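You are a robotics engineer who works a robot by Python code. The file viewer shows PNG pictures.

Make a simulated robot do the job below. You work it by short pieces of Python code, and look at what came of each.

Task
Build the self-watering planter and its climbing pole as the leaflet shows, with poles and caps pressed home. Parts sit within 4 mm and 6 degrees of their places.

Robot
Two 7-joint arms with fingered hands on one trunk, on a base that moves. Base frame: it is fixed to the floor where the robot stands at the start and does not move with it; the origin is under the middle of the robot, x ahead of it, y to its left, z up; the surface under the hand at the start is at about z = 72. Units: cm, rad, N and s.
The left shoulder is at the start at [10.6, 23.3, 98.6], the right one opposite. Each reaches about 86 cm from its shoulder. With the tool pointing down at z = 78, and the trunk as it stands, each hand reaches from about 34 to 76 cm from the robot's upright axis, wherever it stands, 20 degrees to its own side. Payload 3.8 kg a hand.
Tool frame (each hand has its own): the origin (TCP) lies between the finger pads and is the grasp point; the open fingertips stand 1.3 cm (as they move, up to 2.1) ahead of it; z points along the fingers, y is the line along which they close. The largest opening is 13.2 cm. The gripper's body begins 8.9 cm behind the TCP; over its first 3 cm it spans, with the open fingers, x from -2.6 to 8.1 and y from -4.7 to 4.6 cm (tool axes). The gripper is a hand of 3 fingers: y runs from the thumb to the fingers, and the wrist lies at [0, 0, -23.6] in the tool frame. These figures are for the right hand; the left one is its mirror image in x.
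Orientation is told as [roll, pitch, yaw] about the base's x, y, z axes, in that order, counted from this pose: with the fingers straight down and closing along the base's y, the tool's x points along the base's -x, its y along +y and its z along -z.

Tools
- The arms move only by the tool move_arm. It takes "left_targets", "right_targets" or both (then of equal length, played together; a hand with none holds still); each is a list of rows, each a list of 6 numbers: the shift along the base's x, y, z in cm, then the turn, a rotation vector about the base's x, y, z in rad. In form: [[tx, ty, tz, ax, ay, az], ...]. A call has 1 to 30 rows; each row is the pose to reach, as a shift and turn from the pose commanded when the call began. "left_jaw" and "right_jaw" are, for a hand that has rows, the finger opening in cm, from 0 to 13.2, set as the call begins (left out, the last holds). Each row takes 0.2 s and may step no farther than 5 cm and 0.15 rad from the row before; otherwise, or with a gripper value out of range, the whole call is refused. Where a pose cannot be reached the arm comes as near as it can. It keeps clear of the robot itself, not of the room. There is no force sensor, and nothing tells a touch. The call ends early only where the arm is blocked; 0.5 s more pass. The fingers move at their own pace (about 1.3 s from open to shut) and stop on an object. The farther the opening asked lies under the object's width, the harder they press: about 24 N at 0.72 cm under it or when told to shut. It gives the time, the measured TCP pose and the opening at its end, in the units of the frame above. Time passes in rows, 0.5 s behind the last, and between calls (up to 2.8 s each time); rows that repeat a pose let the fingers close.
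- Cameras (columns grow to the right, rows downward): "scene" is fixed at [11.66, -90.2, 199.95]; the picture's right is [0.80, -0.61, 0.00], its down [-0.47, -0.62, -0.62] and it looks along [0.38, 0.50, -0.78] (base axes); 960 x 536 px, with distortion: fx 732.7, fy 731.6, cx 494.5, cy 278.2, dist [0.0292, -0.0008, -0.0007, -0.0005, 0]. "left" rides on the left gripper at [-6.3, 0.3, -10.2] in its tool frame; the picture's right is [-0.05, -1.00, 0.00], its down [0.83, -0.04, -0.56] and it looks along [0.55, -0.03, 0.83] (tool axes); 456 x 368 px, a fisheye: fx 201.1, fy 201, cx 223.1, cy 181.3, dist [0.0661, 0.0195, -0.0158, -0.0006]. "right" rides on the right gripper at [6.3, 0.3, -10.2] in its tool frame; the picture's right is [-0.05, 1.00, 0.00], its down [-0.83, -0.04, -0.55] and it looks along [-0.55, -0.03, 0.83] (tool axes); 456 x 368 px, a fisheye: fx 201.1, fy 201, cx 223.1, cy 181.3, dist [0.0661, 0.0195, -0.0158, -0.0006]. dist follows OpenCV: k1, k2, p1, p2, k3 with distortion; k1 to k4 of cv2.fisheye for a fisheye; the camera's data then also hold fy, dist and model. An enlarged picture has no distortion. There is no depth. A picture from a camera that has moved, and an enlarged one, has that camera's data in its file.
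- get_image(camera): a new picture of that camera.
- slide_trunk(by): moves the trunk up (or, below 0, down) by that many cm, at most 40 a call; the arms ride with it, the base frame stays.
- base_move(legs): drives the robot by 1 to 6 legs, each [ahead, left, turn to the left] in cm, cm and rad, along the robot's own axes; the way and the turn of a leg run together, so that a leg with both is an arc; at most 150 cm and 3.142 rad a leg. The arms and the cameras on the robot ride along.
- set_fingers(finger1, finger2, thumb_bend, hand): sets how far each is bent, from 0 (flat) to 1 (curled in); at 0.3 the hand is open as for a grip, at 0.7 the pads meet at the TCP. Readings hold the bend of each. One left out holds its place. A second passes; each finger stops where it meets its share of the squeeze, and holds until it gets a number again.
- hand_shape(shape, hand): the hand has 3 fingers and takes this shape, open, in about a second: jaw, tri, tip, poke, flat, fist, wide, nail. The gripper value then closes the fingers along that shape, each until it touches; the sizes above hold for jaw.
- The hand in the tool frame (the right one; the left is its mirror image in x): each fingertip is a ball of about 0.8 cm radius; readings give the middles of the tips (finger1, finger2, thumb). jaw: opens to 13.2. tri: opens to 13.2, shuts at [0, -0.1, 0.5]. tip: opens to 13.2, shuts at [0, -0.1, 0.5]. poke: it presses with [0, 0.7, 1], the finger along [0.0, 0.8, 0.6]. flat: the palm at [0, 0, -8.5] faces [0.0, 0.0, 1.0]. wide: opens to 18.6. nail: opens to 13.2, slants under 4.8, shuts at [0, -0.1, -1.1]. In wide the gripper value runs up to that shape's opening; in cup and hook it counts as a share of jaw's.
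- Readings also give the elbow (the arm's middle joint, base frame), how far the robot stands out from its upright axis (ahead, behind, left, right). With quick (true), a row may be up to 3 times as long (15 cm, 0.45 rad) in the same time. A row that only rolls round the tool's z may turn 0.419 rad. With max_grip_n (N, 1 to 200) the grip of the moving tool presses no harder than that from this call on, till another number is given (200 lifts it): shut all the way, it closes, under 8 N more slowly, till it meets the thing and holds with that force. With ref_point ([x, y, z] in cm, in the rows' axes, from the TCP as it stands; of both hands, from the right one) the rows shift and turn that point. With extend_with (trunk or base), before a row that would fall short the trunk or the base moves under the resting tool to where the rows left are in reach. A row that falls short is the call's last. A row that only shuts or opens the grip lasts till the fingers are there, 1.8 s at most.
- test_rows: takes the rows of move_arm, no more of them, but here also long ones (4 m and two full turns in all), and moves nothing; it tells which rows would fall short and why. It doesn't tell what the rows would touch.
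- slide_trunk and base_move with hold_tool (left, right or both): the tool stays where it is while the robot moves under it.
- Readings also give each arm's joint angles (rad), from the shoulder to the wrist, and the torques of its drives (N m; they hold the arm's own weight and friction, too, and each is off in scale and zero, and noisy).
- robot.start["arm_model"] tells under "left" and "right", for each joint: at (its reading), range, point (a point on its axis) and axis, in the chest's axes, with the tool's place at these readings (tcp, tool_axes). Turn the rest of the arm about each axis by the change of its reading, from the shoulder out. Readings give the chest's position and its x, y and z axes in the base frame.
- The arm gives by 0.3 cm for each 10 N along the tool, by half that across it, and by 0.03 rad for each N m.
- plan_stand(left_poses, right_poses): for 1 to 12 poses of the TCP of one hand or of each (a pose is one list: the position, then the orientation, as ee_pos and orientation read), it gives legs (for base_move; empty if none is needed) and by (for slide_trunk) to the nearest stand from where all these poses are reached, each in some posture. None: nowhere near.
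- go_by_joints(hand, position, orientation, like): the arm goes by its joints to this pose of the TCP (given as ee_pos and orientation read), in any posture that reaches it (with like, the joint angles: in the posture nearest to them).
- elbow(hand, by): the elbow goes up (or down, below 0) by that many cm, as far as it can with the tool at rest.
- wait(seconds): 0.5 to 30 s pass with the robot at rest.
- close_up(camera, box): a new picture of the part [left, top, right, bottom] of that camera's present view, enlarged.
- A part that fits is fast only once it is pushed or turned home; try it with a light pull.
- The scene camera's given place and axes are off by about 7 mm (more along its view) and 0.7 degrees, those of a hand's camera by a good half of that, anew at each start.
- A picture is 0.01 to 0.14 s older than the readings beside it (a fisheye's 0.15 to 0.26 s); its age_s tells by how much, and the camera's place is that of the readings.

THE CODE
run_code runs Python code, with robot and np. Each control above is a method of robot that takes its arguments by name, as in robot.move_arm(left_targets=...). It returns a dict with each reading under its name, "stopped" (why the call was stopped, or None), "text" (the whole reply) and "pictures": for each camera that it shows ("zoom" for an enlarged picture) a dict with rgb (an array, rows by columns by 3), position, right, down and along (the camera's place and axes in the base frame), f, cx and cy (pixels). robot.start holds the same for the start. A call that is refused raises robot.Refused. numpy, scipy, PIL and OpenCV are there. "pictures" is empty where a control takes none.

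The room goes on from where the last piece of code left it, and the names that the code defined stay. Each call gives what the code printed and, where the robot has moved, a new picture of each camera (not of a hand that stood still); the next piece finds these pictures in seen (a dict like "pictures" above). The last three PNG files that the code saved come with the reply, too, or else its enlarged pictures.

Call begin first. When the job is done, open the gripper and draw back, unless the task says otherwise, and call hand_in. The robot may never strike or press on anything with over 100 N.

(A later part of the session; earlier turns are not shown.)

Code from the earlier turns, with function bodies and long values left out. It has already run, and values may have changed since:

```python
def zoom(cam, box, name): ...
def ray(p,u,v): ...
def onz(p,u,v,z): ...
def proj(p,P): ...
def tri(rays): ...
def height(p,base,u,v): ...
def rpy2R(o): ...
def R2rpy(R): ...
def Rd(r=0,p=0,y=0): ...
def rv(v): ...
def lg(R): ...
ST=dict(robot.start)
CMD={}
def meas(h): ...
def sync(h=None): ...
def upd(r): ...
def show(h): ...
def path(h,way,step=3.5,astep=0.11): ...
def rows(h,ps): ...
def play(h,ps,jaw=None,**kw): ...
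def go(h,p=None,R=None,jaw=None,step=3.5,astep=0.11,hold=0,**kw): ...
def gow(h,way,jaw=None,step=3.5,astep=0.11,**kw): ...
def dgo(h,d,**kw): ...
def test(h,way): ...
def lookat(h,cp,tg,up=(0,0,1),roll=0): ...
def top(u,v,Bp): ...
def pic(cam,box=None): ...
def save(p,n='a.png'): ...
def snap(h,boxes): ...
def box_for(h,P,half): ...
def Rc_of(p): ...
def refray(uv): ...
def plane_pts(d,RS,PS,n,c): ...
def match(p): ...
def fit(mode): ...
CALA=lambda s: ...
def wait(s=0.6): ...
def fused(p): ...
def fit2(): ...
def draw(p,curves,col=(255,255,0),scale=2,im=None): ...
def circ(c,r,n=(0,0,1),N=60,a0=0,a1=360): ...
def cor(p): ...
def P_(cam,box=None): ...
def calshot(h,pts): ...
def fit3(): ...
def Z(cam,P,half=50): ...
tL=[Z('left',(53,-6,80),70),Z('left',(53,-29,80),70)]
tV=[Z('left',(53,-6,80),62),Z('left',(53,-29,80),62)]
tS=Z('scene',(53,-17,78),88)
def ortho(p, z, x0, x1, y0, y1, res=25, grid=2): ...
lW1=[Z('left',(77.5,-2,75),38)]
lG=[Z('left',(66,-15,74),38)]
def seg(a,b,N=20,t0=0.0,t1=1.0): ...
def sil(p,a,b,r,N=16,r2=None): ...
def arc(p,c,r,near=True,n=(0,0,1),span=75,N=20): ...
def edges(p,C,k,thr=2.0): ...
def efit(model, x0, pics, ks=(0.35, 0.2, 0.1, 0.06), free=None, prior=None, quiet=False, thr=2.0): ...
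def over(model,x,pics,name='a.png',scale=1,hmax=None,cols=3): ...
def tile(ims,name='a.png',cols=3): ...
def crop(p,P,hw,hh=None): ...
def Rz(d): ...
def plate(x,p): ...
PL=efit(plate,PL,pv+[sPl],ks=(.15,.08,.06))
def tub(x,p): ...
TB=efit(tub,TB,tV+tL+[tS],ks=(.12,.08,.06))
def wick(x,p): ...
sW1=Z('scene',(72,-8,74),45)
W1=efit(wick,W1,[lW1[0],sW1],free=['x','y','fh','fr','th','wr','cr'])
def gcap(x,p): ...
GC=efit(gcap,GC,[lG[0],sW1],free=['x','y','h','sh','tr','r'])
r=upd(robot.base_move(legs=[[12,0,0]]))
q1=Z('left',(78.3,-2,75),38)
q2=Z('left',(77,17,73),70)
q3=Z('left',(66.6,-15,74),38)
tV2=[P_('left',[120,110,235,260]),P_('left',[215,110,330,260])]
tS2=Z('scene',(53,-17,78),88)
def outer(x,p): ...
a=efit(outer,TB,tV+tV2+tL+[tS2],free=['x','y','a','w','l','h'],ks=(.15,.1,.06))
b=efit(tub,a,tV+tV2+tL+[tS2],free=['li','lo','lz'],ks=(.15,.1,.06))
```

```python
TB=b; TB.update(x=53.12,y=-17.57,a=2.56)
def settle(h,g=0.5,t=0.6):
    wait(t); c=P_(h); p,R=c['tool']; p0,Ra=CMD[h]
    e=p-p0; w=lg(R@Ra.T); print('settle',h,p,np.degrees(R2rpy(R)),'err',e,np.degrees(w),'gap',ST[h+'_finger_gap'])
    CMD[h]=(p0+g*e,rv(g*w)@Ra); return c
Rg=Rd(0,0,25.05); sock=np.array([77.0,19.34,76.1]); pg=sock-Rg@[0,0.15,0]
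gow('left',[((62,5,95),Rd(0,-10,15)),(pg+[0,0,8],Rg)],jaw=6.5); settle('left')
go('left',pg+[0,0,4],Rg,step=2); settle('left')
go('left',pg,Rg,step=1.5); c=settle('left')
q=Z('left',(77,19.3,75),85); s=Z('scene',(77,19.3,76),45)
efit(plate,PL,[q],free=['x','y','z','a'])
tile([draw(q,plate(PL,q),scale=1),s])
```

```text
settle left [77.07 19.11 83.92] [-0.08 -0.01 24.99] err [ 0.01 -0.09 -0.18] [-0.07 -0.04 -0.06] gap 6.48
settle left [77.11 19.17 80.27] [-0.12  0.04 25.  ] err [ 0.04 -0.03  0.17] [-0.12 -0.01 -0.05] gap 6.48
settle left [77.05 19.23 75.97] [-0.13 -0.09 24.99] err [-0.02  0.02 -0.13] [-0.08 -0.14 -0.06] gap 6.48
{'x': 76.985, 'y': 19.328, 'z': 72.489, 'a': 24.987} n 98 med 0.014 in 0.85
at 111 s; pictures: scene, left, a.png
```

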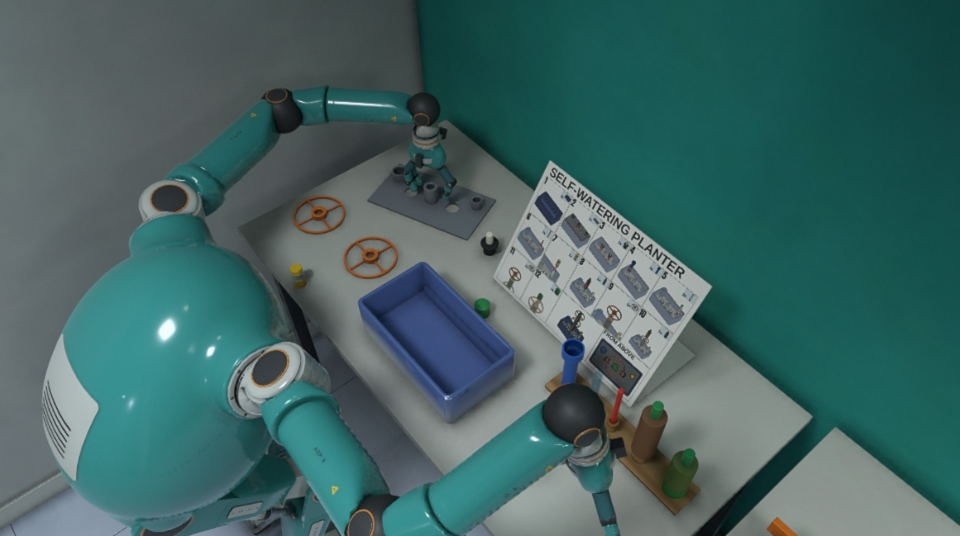

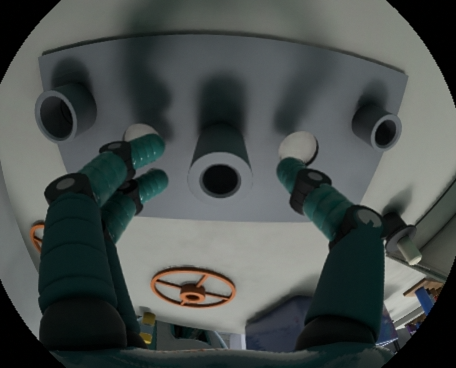

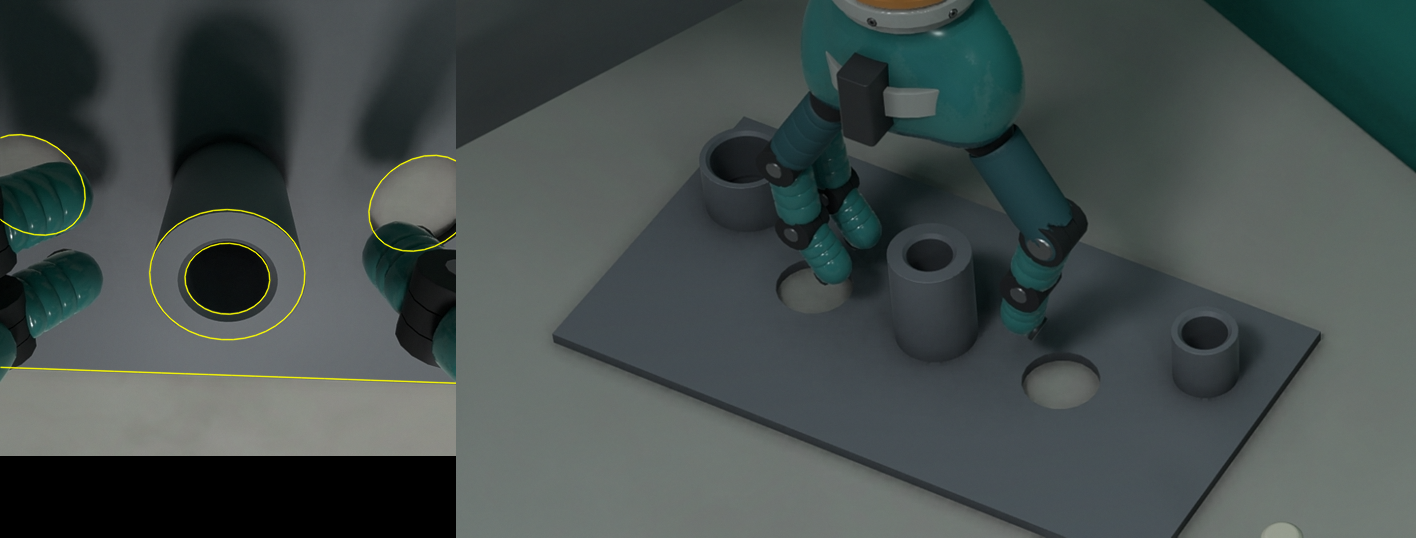

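```python
def grip(h,jaw=0,n=None,hold=3):
    kw={} if n is None else dict(max_grip_n=n)
    go(h,jaw=jaw,**kw); go(h,hold=hold-1); print('grip',ST[h+'_finger_gap'],ST[h+'_fingertips'],ST[h+'_bend'])
grip('left',0)
dgo('left',(0,0,3),step=0.8); c=settle('left')
PH=dict(PL,z=PL['z']+3,rx=0,ry=0)
qs=[P_('left',[20,10,230,225]),P_('left',[215,10,430,225])]; s=Z('scene',(77,19.3,78),45)
PH=efit(plate,PH,qs+[s],free=['x','y','z','a','rx','ry'],ks=(.5,.3,.15,.08))
over(plate,PH,qs+[s])
```

```text
grip 2.71 [[-1.17, 2.22, 0.47], [1.18, 2.26, 0.56], [-0.02, -2.05, 0.31]] [0.62, 0.62, 0.63]
settle left [77.23 19.31 78.88] [-0.06 -0.   25.  ] err [ 0.18  0.09 -0.15] [-0.02  0.04 -0.02] gap 2.71
{'x': 77.073, 'y': 19.545, 'z': 75.387, 'a': 25.23, 'rx': -0.847, 'ry': 0.213} n 659 med 0.031 in 0.59
at 116 s; pictures: scene, left, a.png
```

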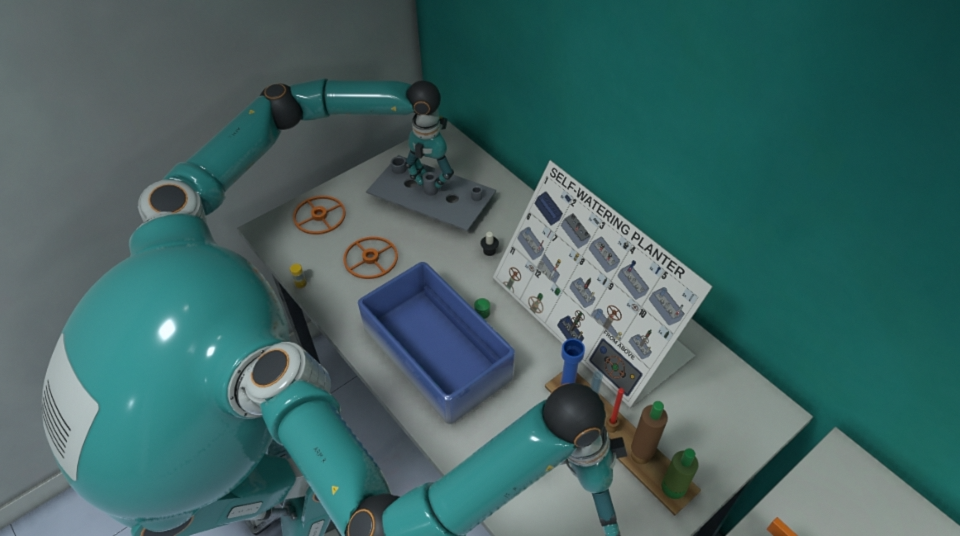

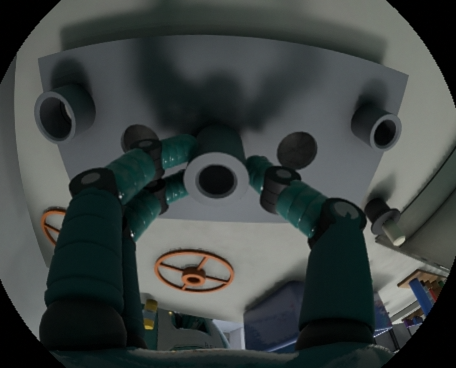

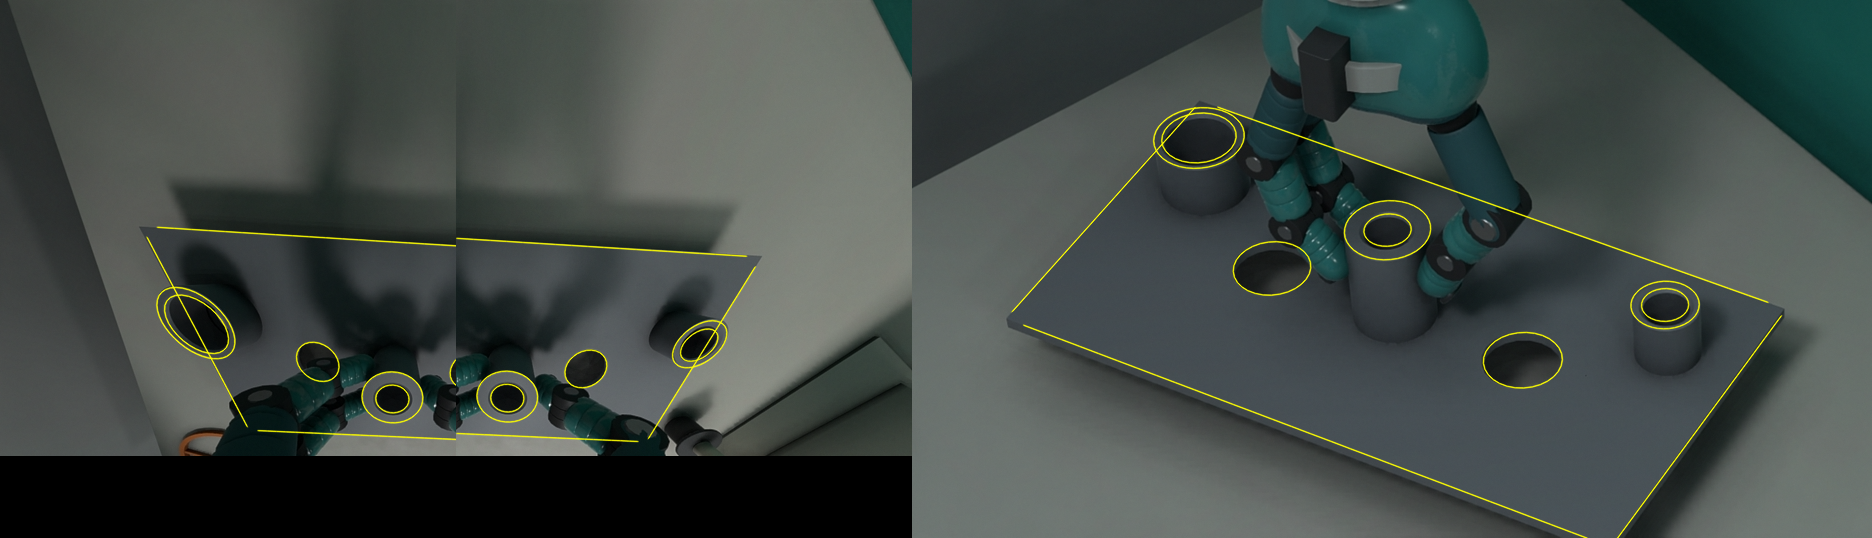

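```python
def pose_of(x): return np.array([x['x'],x['y'],x['z']]),Rz(x.get('a',0))@rv(np.radians([x.get('rx',0),x.get('ry',0),0]))
def set_pose(x,p,R):
    x=dict(x); a=np.degrees(np.arctan2(R[1,0],R[0,0])); w=np.degrees(lg(Rz(-a)@R)); x.update(x=p[0],y=p[1],z=p[2],a=a,rx=w[0],ry=w[1]); return x
def rel(tool,obj): return tool[1].T@(obj[0]-tool[0]), tool[1].T@obj[1]
def tool_for(G,p,R): Rt=R@G[1].T; return np.array(p,float)-Rt@G[0],Rt
def obj_at(tool,G): return tool[0]+tool[1]@G[0],tool[1]@G[1]
PH2=efit(plate,PH,qs,free=['x','y','z','a','rx','ry'],ks=(.15,.08))
G=rel(qs[0]['tool'],pose_of(PH2)); print(G[0])
tc=np.array([TB['x'],TB['y']])
gow('left',[tool_for(G,(76,19,85),Rz(25)),tool_for(G,(60,12,87),Rz(12)),tool_for(G,(*tc,87),Rz(2.56))],step=2.5,astep=.07); settle('left')
go('left',*tool_for(G,(*tc,84),Rz(2.56)),step=1); c=settle('left')
qs=[P_('left',[20,10,230,225]),P_('left',[215,10,430,225])]; s=Z('scene',(53,-17.5,82),85)
PH=set_pose(PL,*obj_at(c['tool'],G)); print(PH['x'],PH['y'],PH['z'],PH['a'],PH['rx'],PH['ry'])
a=efit(plate,PH,qs,free=['x','y','z','a','rx','ry'],ks=(.3,.15,.08))
a2=efit(plate,a,[s],free=['x','y','a'],ks=(.3,.15,.08))
efit(outer,TB,[s],free=['x','y'],ks=(.3,.15,.08))
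save(draw(s,plate(a,s)+tub(TB,s),scale=1))
```

```text
{'x': 77.1, 'y': 19.544, 'z': 75.392, 'a': 25.384, 'rx': -0.836, 'ry': 0.41} n 392 med 0.032 in 0.56
[0.02 0.27 3.49]
settle left [ 53.15 -18.07  90.38] [ 0.64 -0.41  2.16] err [ 0.02 -0.18 -0.11] [-0.14 -0.01 -0.02] gap 2.75
settle left [ 53.07 -17.86  87.49] [ 1.01 -0.7   2.21] err [-0.06  0.03  0.01] [ 0.24 -0.29  0.04] gap 2.75
53.07788936785419 -17.527842847828396 84.0073693430481 2.6069663050495144 0.22990739444116443 -0.29610932398112
{'x': 53.04, 'y': -17.549, 'z': 84.07, 'a': 3.329, 'rx': 0.785, 'ry': 0.817} n 321 med 0.043 in 0.48
{'x': 52.993, 'y': -17.554, 'a': 5.092} n 312 med 0.052 in 0.39
{'x': 53.047, 'y': -17.626} n 23 med 0.033 in 0.52
at 124 s; pictures: scene, left, a.png
```

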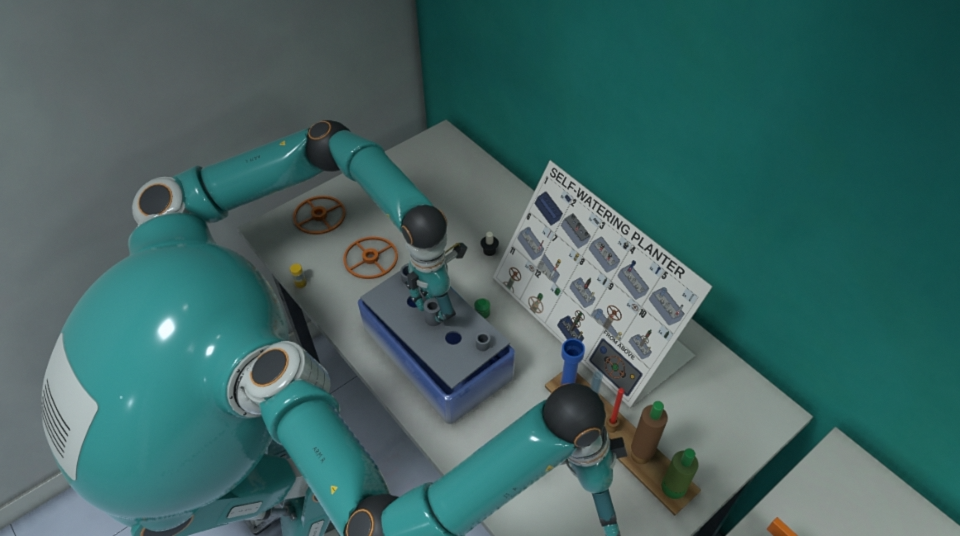

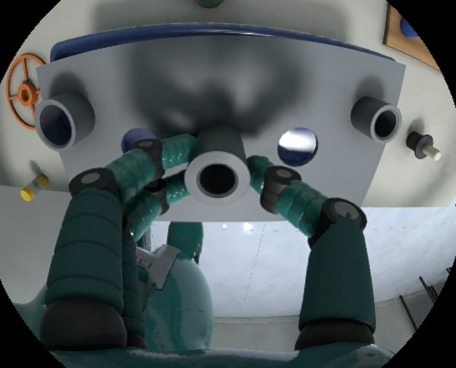

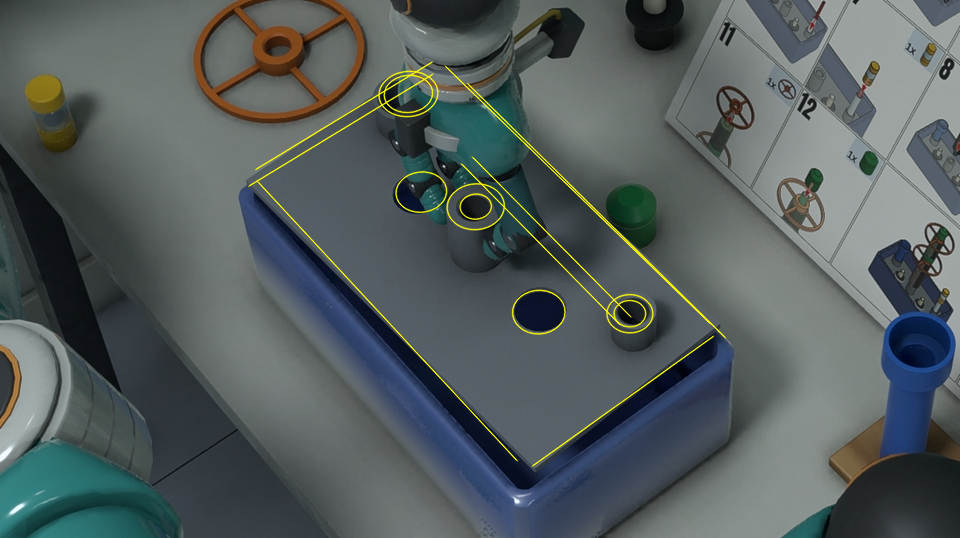

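```python
F6=['x','y','z','a','rx','ry']
def plate_now(x0,ks=(.5,.3,.15,.08),show_=True):
    qs=[P_('left',[20,30,150,225]),P_('left',[300,30,430,225]),P_('left',[140,10,310,225])]; s=Z('scene',(53,-17.5,x0['z']),85)
    a=efit(plate,x0,qs,free=F6,ks=ks); a2=efit(plate,a,[s],free=['x','y','a'],ks=ks[1:])
    if show_: over(plate,a,qs+[s])
    return a,a2,qs[0]['tool']
a,a2,tl=plate_now(dict(a,a=5.0))
wait(3)
a,a2,tl=plate_now(a)
```

```text
{'x': 53.084, 'y': -17.54, 'z': 84.059, 'a': 5.377, 'rx': 0.89, 'ry': 0.026} n 526 med 0.021 in 0.70
{'x': 53.003, 'y': -17.517, 'a': 5.129} n 312 med 0.048 in 0.45
{'x': 53.092, 'y': -17.544, 'z': 84.102, 'a': 5.387, 'rx': 0.903, 'ry': 0.055} n 522 med 0.021 in 0.70
{'x': 53.016, 'y': -17.527, 'a': 5.125} n 312 med 0.049 in 0.44
at 127 s; pictures: scene, a.png
```

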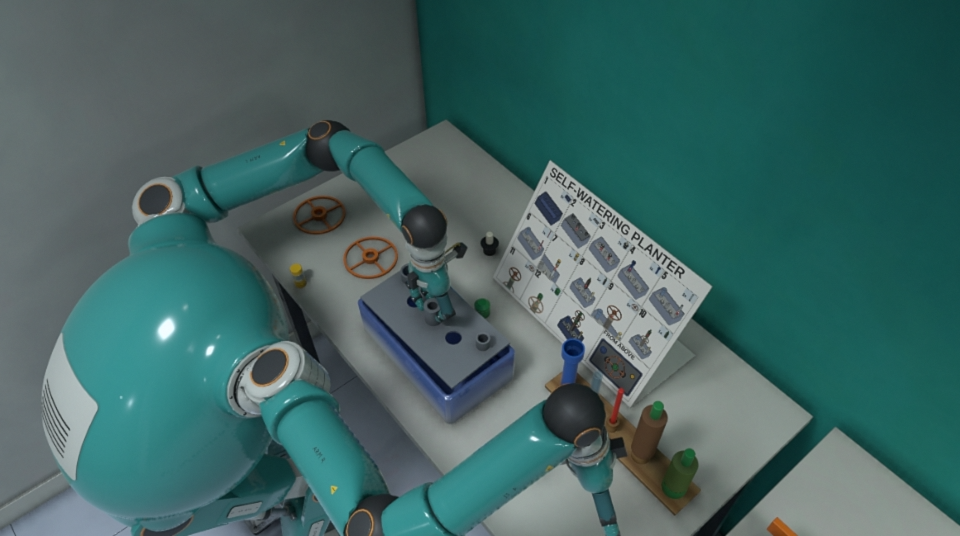

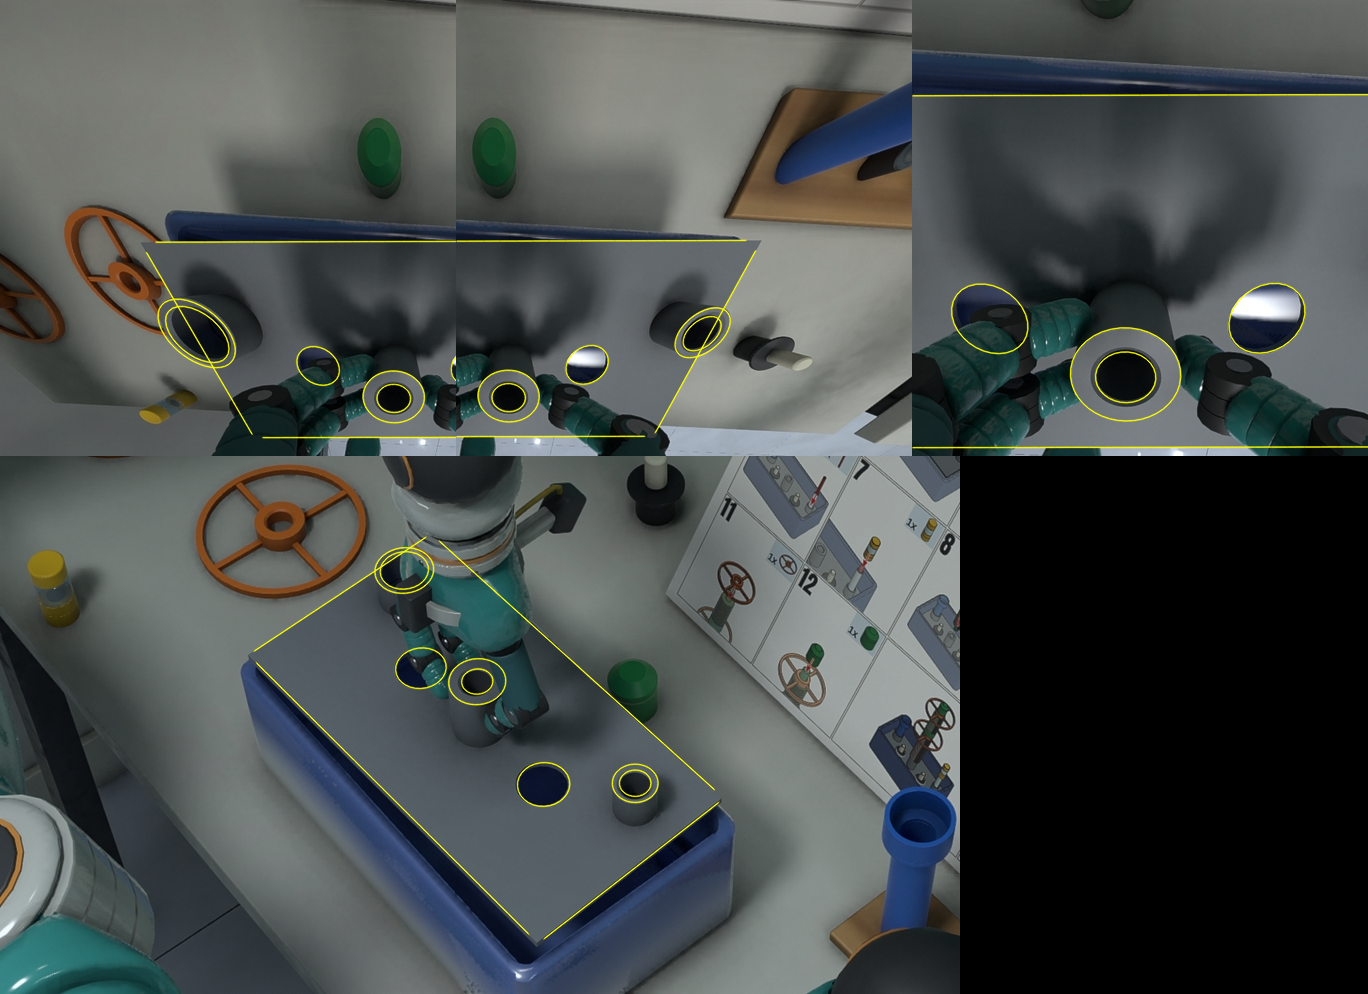

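```python
G=rel(tl,pose_of(dict(a,a=5.3)))
go('left',*tool_for(G,(*tc,82.7),Rz(2.56)),step=0.5,astep=.012); c=settle('left')
a,a2,tl=plate_now(set_pose(PL,*obj_at(c['tool'],G)),ks=(.3,.2,.15,.08),show_=False)
s=Z('scene',(53,-17.5,82),85); save(s)
```

```text
settle left [ 53.14 -17.81  86.18] [ 0.33 -0.79 -0.42] err [0.06 0.03 0.05] [0.22 0.01 0.1 ] gap 2.74
{'x': 53.193, 'y': -17.527, 'z': 82.793, 'a': 2.807, 'rx': 0.14, 'ry': 1.026} n 542 med 0.029 in 0.63
{'x': 53.003, 'y': -17.534, 'a': 2.753} n 284 med 0.041 in 0.50
at 129 s; pictures: scene, left, a.png
```

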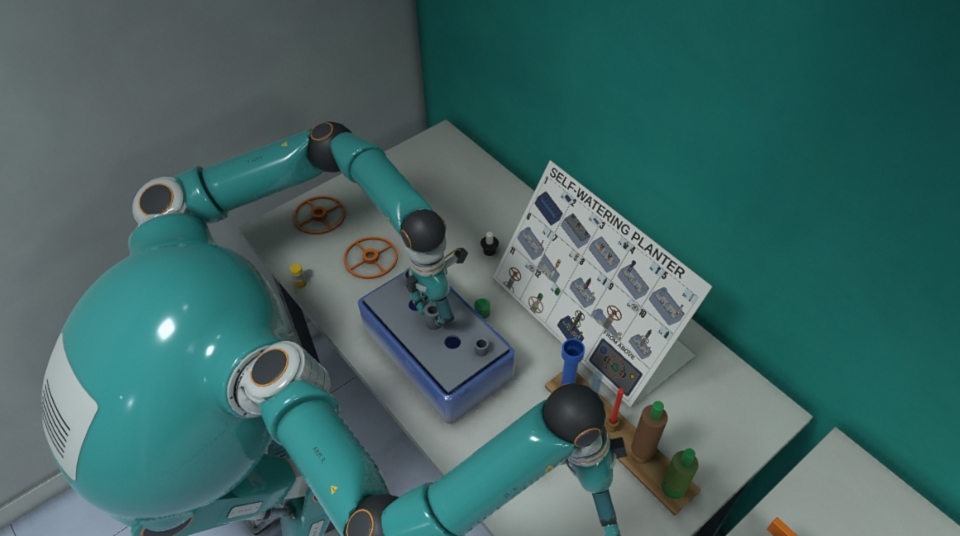

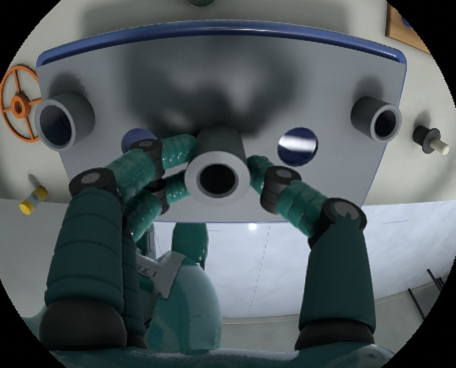

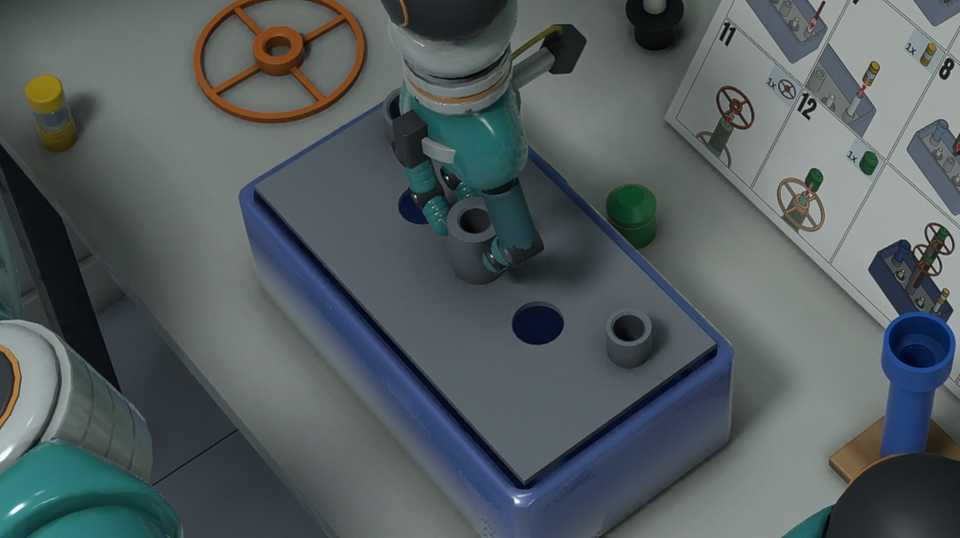

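```python
go('left',*tool_for(G,(*tc,81.0),Rz(2.45)),step=0.3,astep=.012); c=settle('left',g=0.3)
pr=set_pose(PL,*obj_at(c['tool'],G)); print('pred',[round(pr[k],2) for k in F6])
a,a2,tl=plate_now(pr,ks=(.3,.2,.15,.08),show_=False)
s=Z('scene',(53,-17.5,82),85); save(s)
```

```text
settle left [ 52.99 -17.89  84.52] [ 0.33 -0.75 -0.41] err [-0.09 -0.05  0.09] [0.22 0.05 0.22] gap 2.72
pred [np.float64(53.03), np.float64(-17.61), np.float64(81.09), np.float64(2.68), np.float64(0.23), np.float64(0.04)]
{'x': 53.053, 'y': -17.615, 'z': 81.04, 'a': 2.883, 'rx': 0.579, 'ry': 0.05} n 550 med 0.027 in 0.65
{'x': 52.95, 'y': -17.56, 'a': 2.752} n 294 med 0.038 in 0.52
at 131 s; pictures: scene, left, a.png
```

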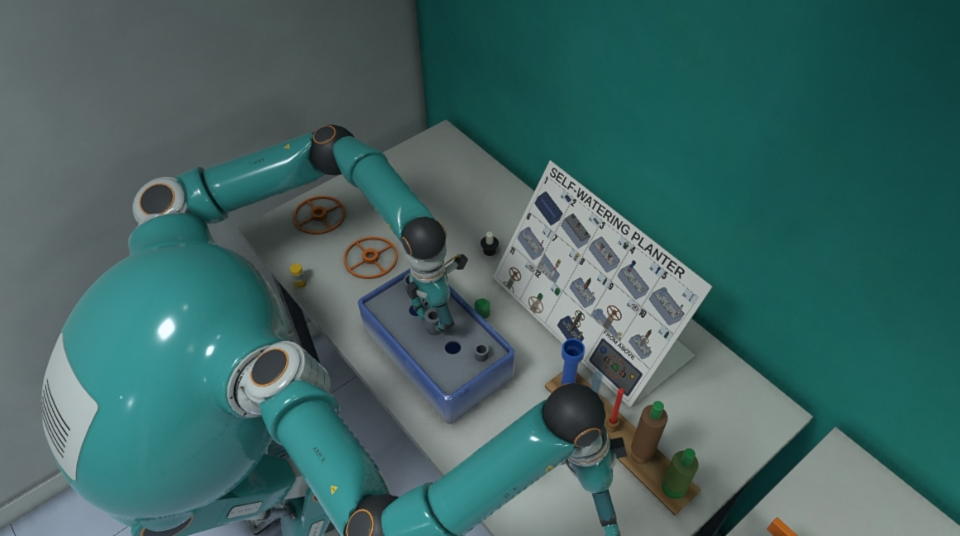

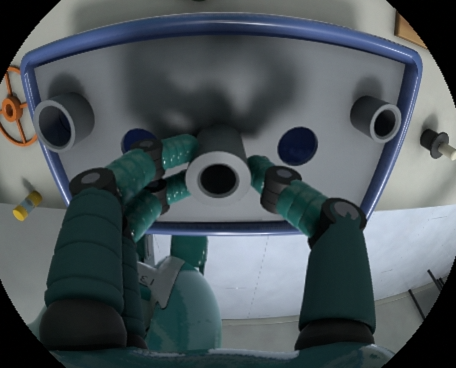

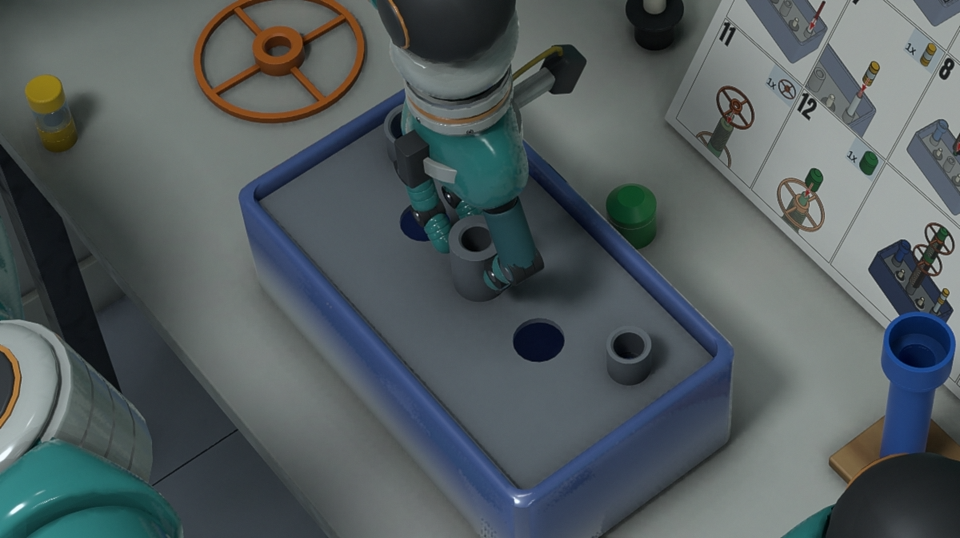

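```python
tcp=tc+[0.05,0.0]
for z in (78,76.5,76.1,75.8):
    go('left',*tool_for(G,(*tcp,z),Rz(2.3)),step=0.4,astep=.012); c=settle('left',g=0.0)
    pr=set_pose(PL,*obj_at(c['tool'],G)); print('pred',np.array([pr[k] for k in F6]), ST['left_joint torques'])
    a,a2,tl=plate_now(pr,ks=(.3,.2,.15,.08),show_=False)
    if a['z']>z+0.35: break
s=Z('scene',(53,-17.5,82),85); save(s)
```

```text
settle left [ 53.11 -17.89  81.41] [ 0.4  -0.7  -0.86] err [-0.02 -0.06 -0.03] [ 0.29  0.09 -0.08] gap 2.72
pred [ 53.15 -17.61  77.97   2.23   0.3    0.08] [17.94, 5.77, 7.49, -1.18, -0.07, -0.13, -0.12]
{'x': 53.171, 'y': -17.617, 'z': 77.927, 'a': 2.52, 'rx': 0.647, 'ry': 0.096} n 572 med 0.029 in 0.64
{'x': 53.098, 'y': -17.53, 'a': 2.358} n 309 med 0.049 in 0.44
settle left [ 53.16 -17.77  79.93] [ 0.27 -0.68 -0.89] err [ 0.03  0.07 -0.01] [ 0.16  0.12 -0.11] gap 2.72
pred [ 53.19 -17.49  76.49   2.19   0.17   0.11] [16.42, 4.64, 6.69, -1.23, 0.1, -0.11, -0.01]
{'x': 53.193, 'y': -17.536, 'z': 76.477, 'a': 2.488, 'rx': -0.17, 'ry': 0.071} n 567 med 0.022 in 0.66
{'x': 53.086, 'y': -17.577, 'a': 2.304} n 271 med 0.035 in 0.55
settle left [ 53.2  -17.8   79.97] [-0.03 -0.81 -0.92] err [0.07 0.04 0.43] [-0.13 -0.01 -0.15] gap 2.71
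pred [ 53.24 -17.54  76.53   2.16  -0.13  -0.01] [13.35, 3.14, 4.23, -0.63, 0.35, -0.01, -0.06]
{'x': 53.244, 'y': -17.58, 'z': 76.583, 'a': 2.431, 'rx': -0.173, 'ry': 0.142} n 565 med 0.021 in 0.66
{'x': 53.049, 'y': -17.699, 'a': 2.342} n 277 med 0.039 in 0.50
at 136 s; pictures: scene, left, a.png
```

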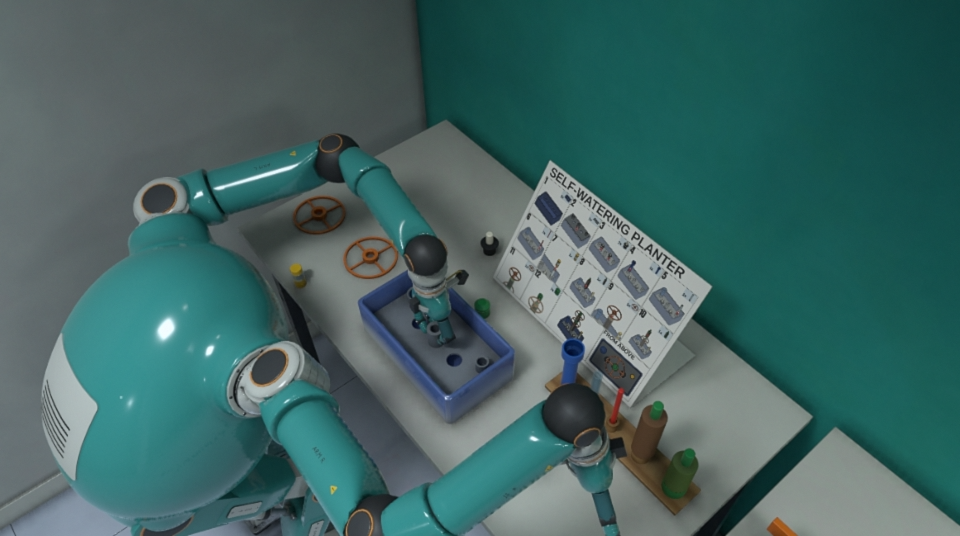

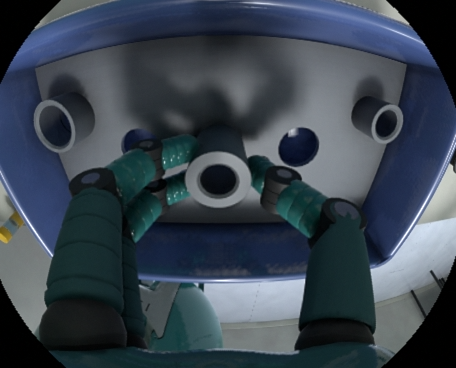

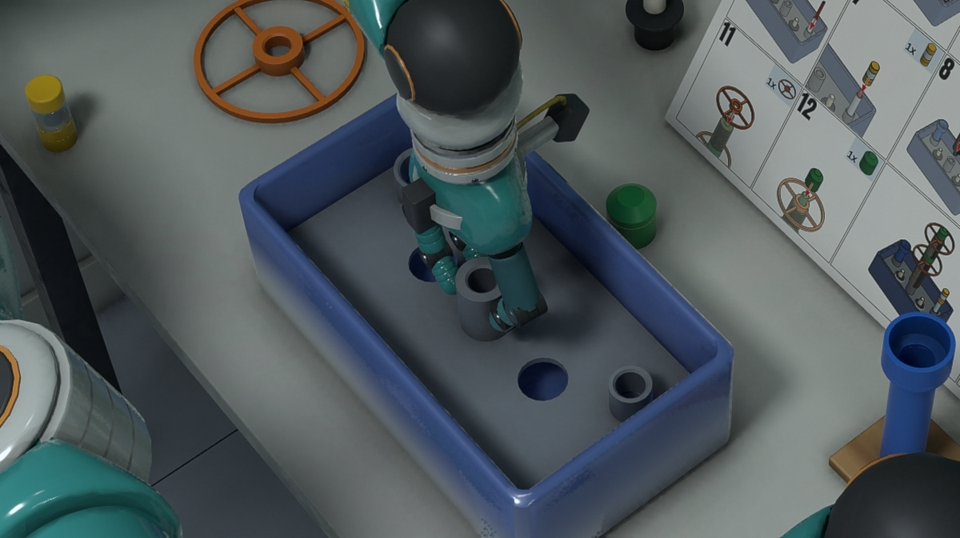

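```python
dgo('left',(0,0,0.3),step=.3)
go('left',jaw=6.0,hold=3)
dgo('left',(0,0,10),step=1.5)
go('left',(55,-17,94),Rd(0,-28,2.5)); c=settle('left')
qs=[P_('left',[105,100,235,230]),P_('left',[205,100,335,230])]; s=Z('scene',(53,-17.5,77),70)
def plate_in(x,p): return plate(x,p)[4:]
PT=dict(PL,x=53.15,y=-17.57,z=76.5,a=2.4,rx=0,ry=0)
PT=efit(plate_in,PT,qs,free=['x','y','z','a'],ks=(.3,.15,.08))
efit(plate_in,PT,[s],free=['x','y','a'],ks=(.3,.15,.08))
over(plate_in,PT,qs+[s])
```

```text
settle left [ 54.99 -17.02  94.01] [ -0.21 -27.75   2.71] err [-0.01 -0.02  0.01] [-0.2   0.24  0.12] gap 5.92
{'x': 53.227, 'y': -17.619, 'z': 76.397, 'a': 2.529} n 271 med 0.015 in 0.89
{'x': 53.118, 'y': -17.596, 'a': 2.429} n 237 med 0.026 in 0.62
at 143 s; pictures: scene, left, a.png
```

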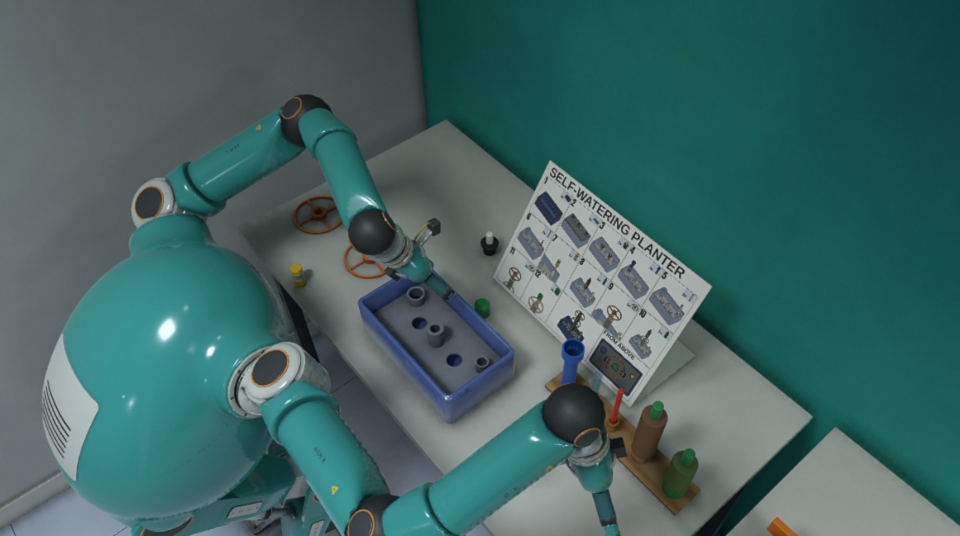

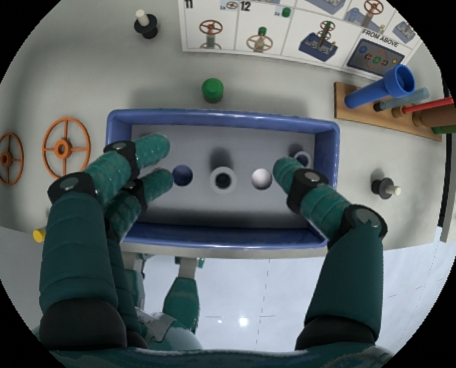

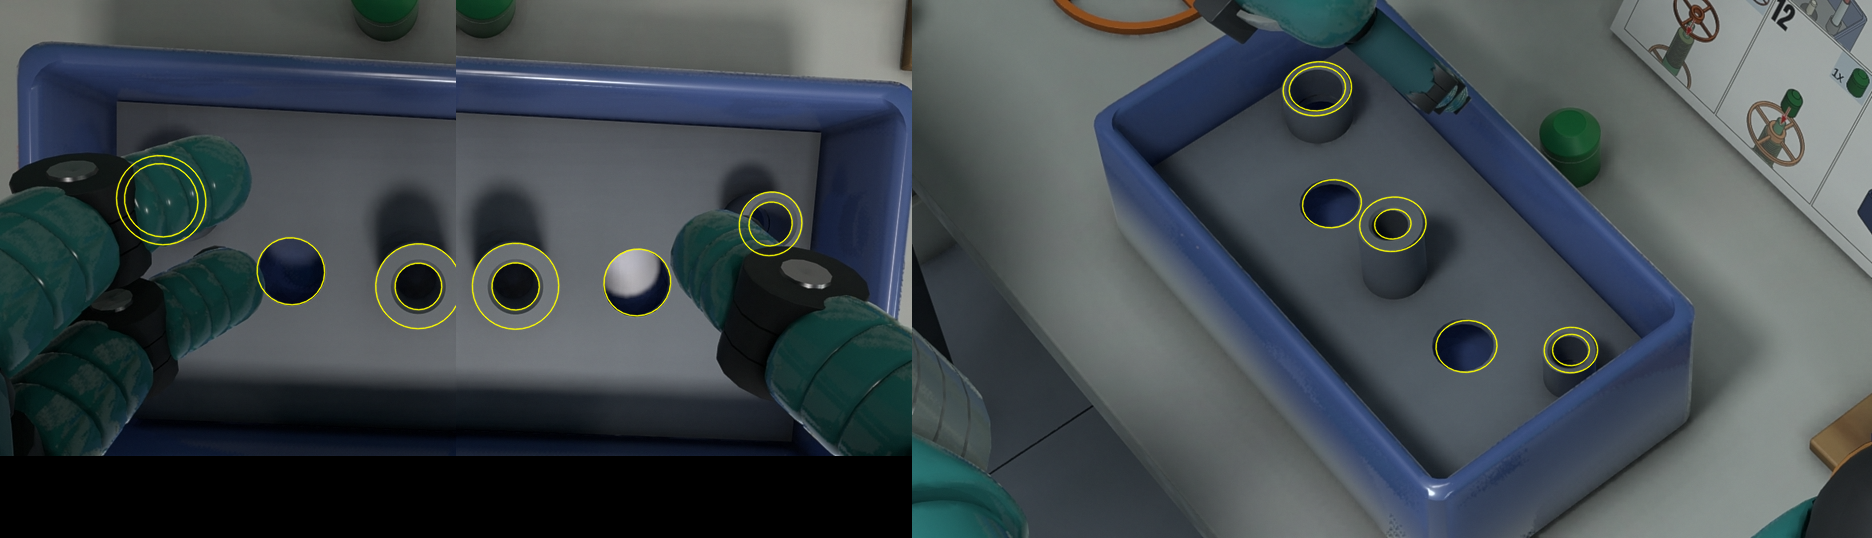

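```python
PT.update(x=53.2,y=-17.61,z=76.42,a=2.48)
def onplate(u,v,w=0): 
    p,R=pose_of(PT); return p+R@[u,v,w]
def axis(x):
    n=np.array([np.tan(np.radians(x.get('tx',0))),np.tan(np.radians(x.get('ty',0))),1.]); return np.array([x['x'],x['y'],x['z']]),n/np.linalg.norm(n)
def set_axis(x,c,n): 
    x=dict(x); x.update(x=c[0],y=c[1],z=c[2],tx=np.degrees(np.arctan2(n[0],n[2])),ty=np.degrees(np.arctan2(n[1],n[2]))); return x
def wick(x,p):
    c,e=axis(x)
    Cs=[arc(p,c+e*x['fh'],x['fr'],True,e,span=140,N=50)]+sil(p,c+e*(x['fh']+.6),c+e*(x['th']-.4),x['wr'])+[arc(p,c+e*x['wb'],x['wr'],True,e),arc(p,c+e*(x['th']-.15),x['wr']-.03,False,e)]
    Cs+=[arc(p,c,x['cr'],True,e)]+sil(p,c+e*.2,c+e*1.2,x['cr'],8)
    return Cs
W1.update(x=78.3,y=-2.05,wb=3.35,tx=0,ty=0,cr=1.43)
Rg=Rd(0,0,80); pg=np.array([78.3,-2.05,77.7])-Rg@[0,0.27,0]
print(test('left',[((65,0,92),Rd(0,-10,45)),(pg+[0,0,7],Rg),(pg,Rg),(pg+[-6,0,12],Rg),(onplate(0,5.84,14),Rd(0,0,92)),(onplate(0,5.84,2.5),Rd(0,0,92))]))
gow('left',[((65,0,92),Rd(0,-10,45)),(pg+[-2,0,7],Rg)],jaw=4.5); settle('left')
go('left',pg+[0,0,3],Rg,step=1.5); settle('left')
q=Z('left',(78.3,-2,75),50); s=Z('scene',(78.3,-2,76),45)
W1=efit(wick,W1,[q,s],free=['x','y','fh','wb','th','cr','fr'],ks=(.2,.1,.06))
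tile([draw(q,wick(W1,q),scale=1),draw(crop(s,(78.3,-2,77),114),wick(W1,s))])
```

```text
every row is in reach
left fingertips at the last pose, as now bent (base frame): [[49.0, -10.6, 78.4], [49.2, -13.0, 78.3], [56.8, -11.6, 78.5]]
settle left [76.53 -1.94 84.71] [ 0.09 -0.04 79.85] err [-0.04  0.16  0.01] [ 0.05  0.08 -0.15] gap 4.61
settle left [78.52 -1.91 80.72] [ 0.06 -0.06 79.86] err [-0.05  0.18  0.02] [ 0.07  0.05 -0.14] gap 4.61
{'x': 78.308, 'y': -2.036, 'fh': 3.151, 'wb': 3.416, 'th': 6.167, 'cr': 1.479, 'fr': 2.105} n 282 med 0.020 in 0.76
at 148 s; pictures: scene, left, a.png
```

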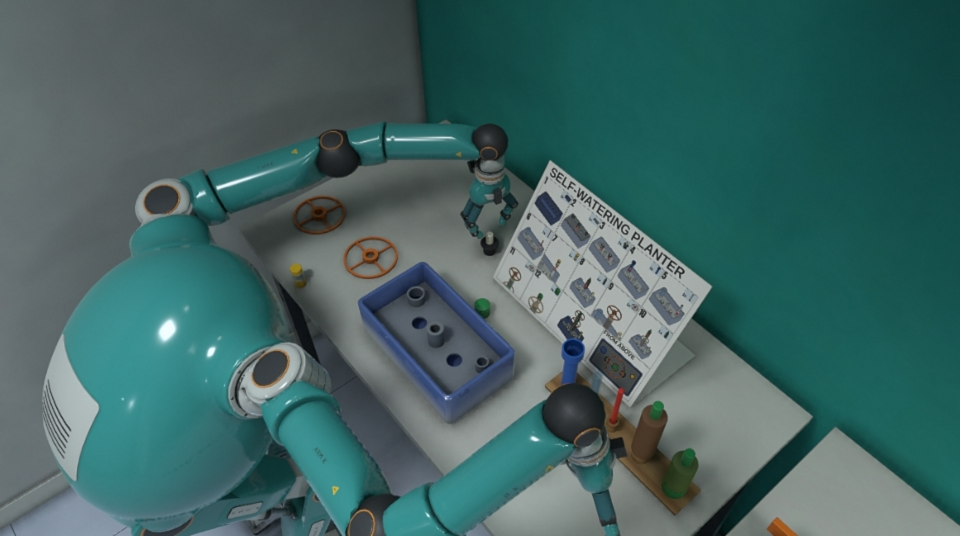

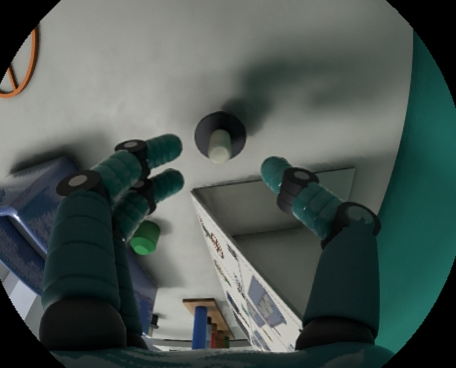

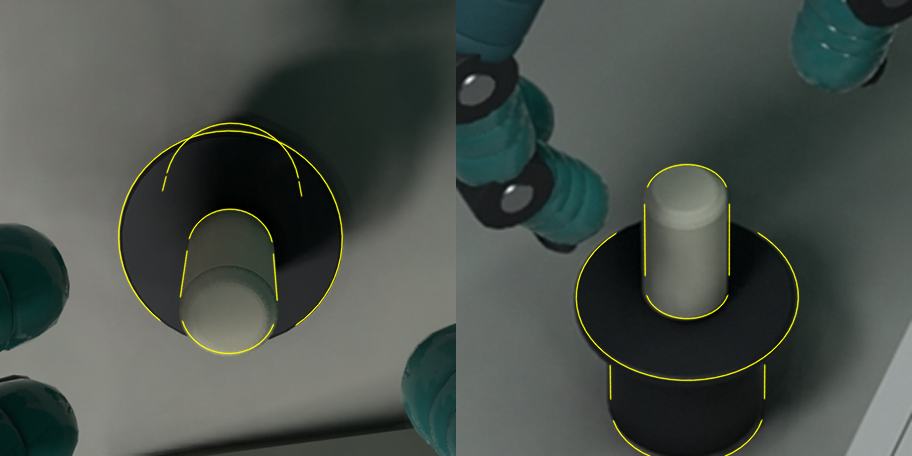

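```python
pg=np.array([78.3,-2.05,77.5])-Rg@[0,0.27,0]
go('left',pg,Rg,step=1,jaw=3.2); settle('left')
grip('left',0,n=12)
dgo('left',(0,0,4),step=0.8); c=settle('left')
A5=['x','y','z','tx','ty']
q=Z('left',(78.3,-2,79),55); s=Z('scene',(78.3,-2,79),45)
WH=efit(wick,dict(W1,z=76),[q,s],free=A5,ks=(.4,.2,.1,.06))
tile([draw(q,wick(WH,q),scale=1),draw(crop(s,(78.3,-2,79.5),114),wick(WH,s))])
```

```text
settle left [78.58 -2.15 77.44] [ 0.09 -0.07 79.86] err [ 0.01 -0.05 -0.06] [ 0.09  0.07 -0.14] gap 3.11
grip 0.5 [[-1.2, 1.12, 0.63], [1.22, 0.99, 0.47], [0.08, -1.15, 0.36]] [0.68, 0.69, 0.68]
settle left [78.56 -2.25 81.57] [ 0.11 -0.07 79.8 ] err [-0.02 -0.13  0.1 ] [ 0.05  0.06 -0.14] gap 0.5
{'x': 78.464, 'y': -2.087, 'z': 76.222, 'tx': -3.107, 'ty': -0.075} n 230 med 0.019 in 0.77
at 154 s; pictures: scene, left, a.png
```

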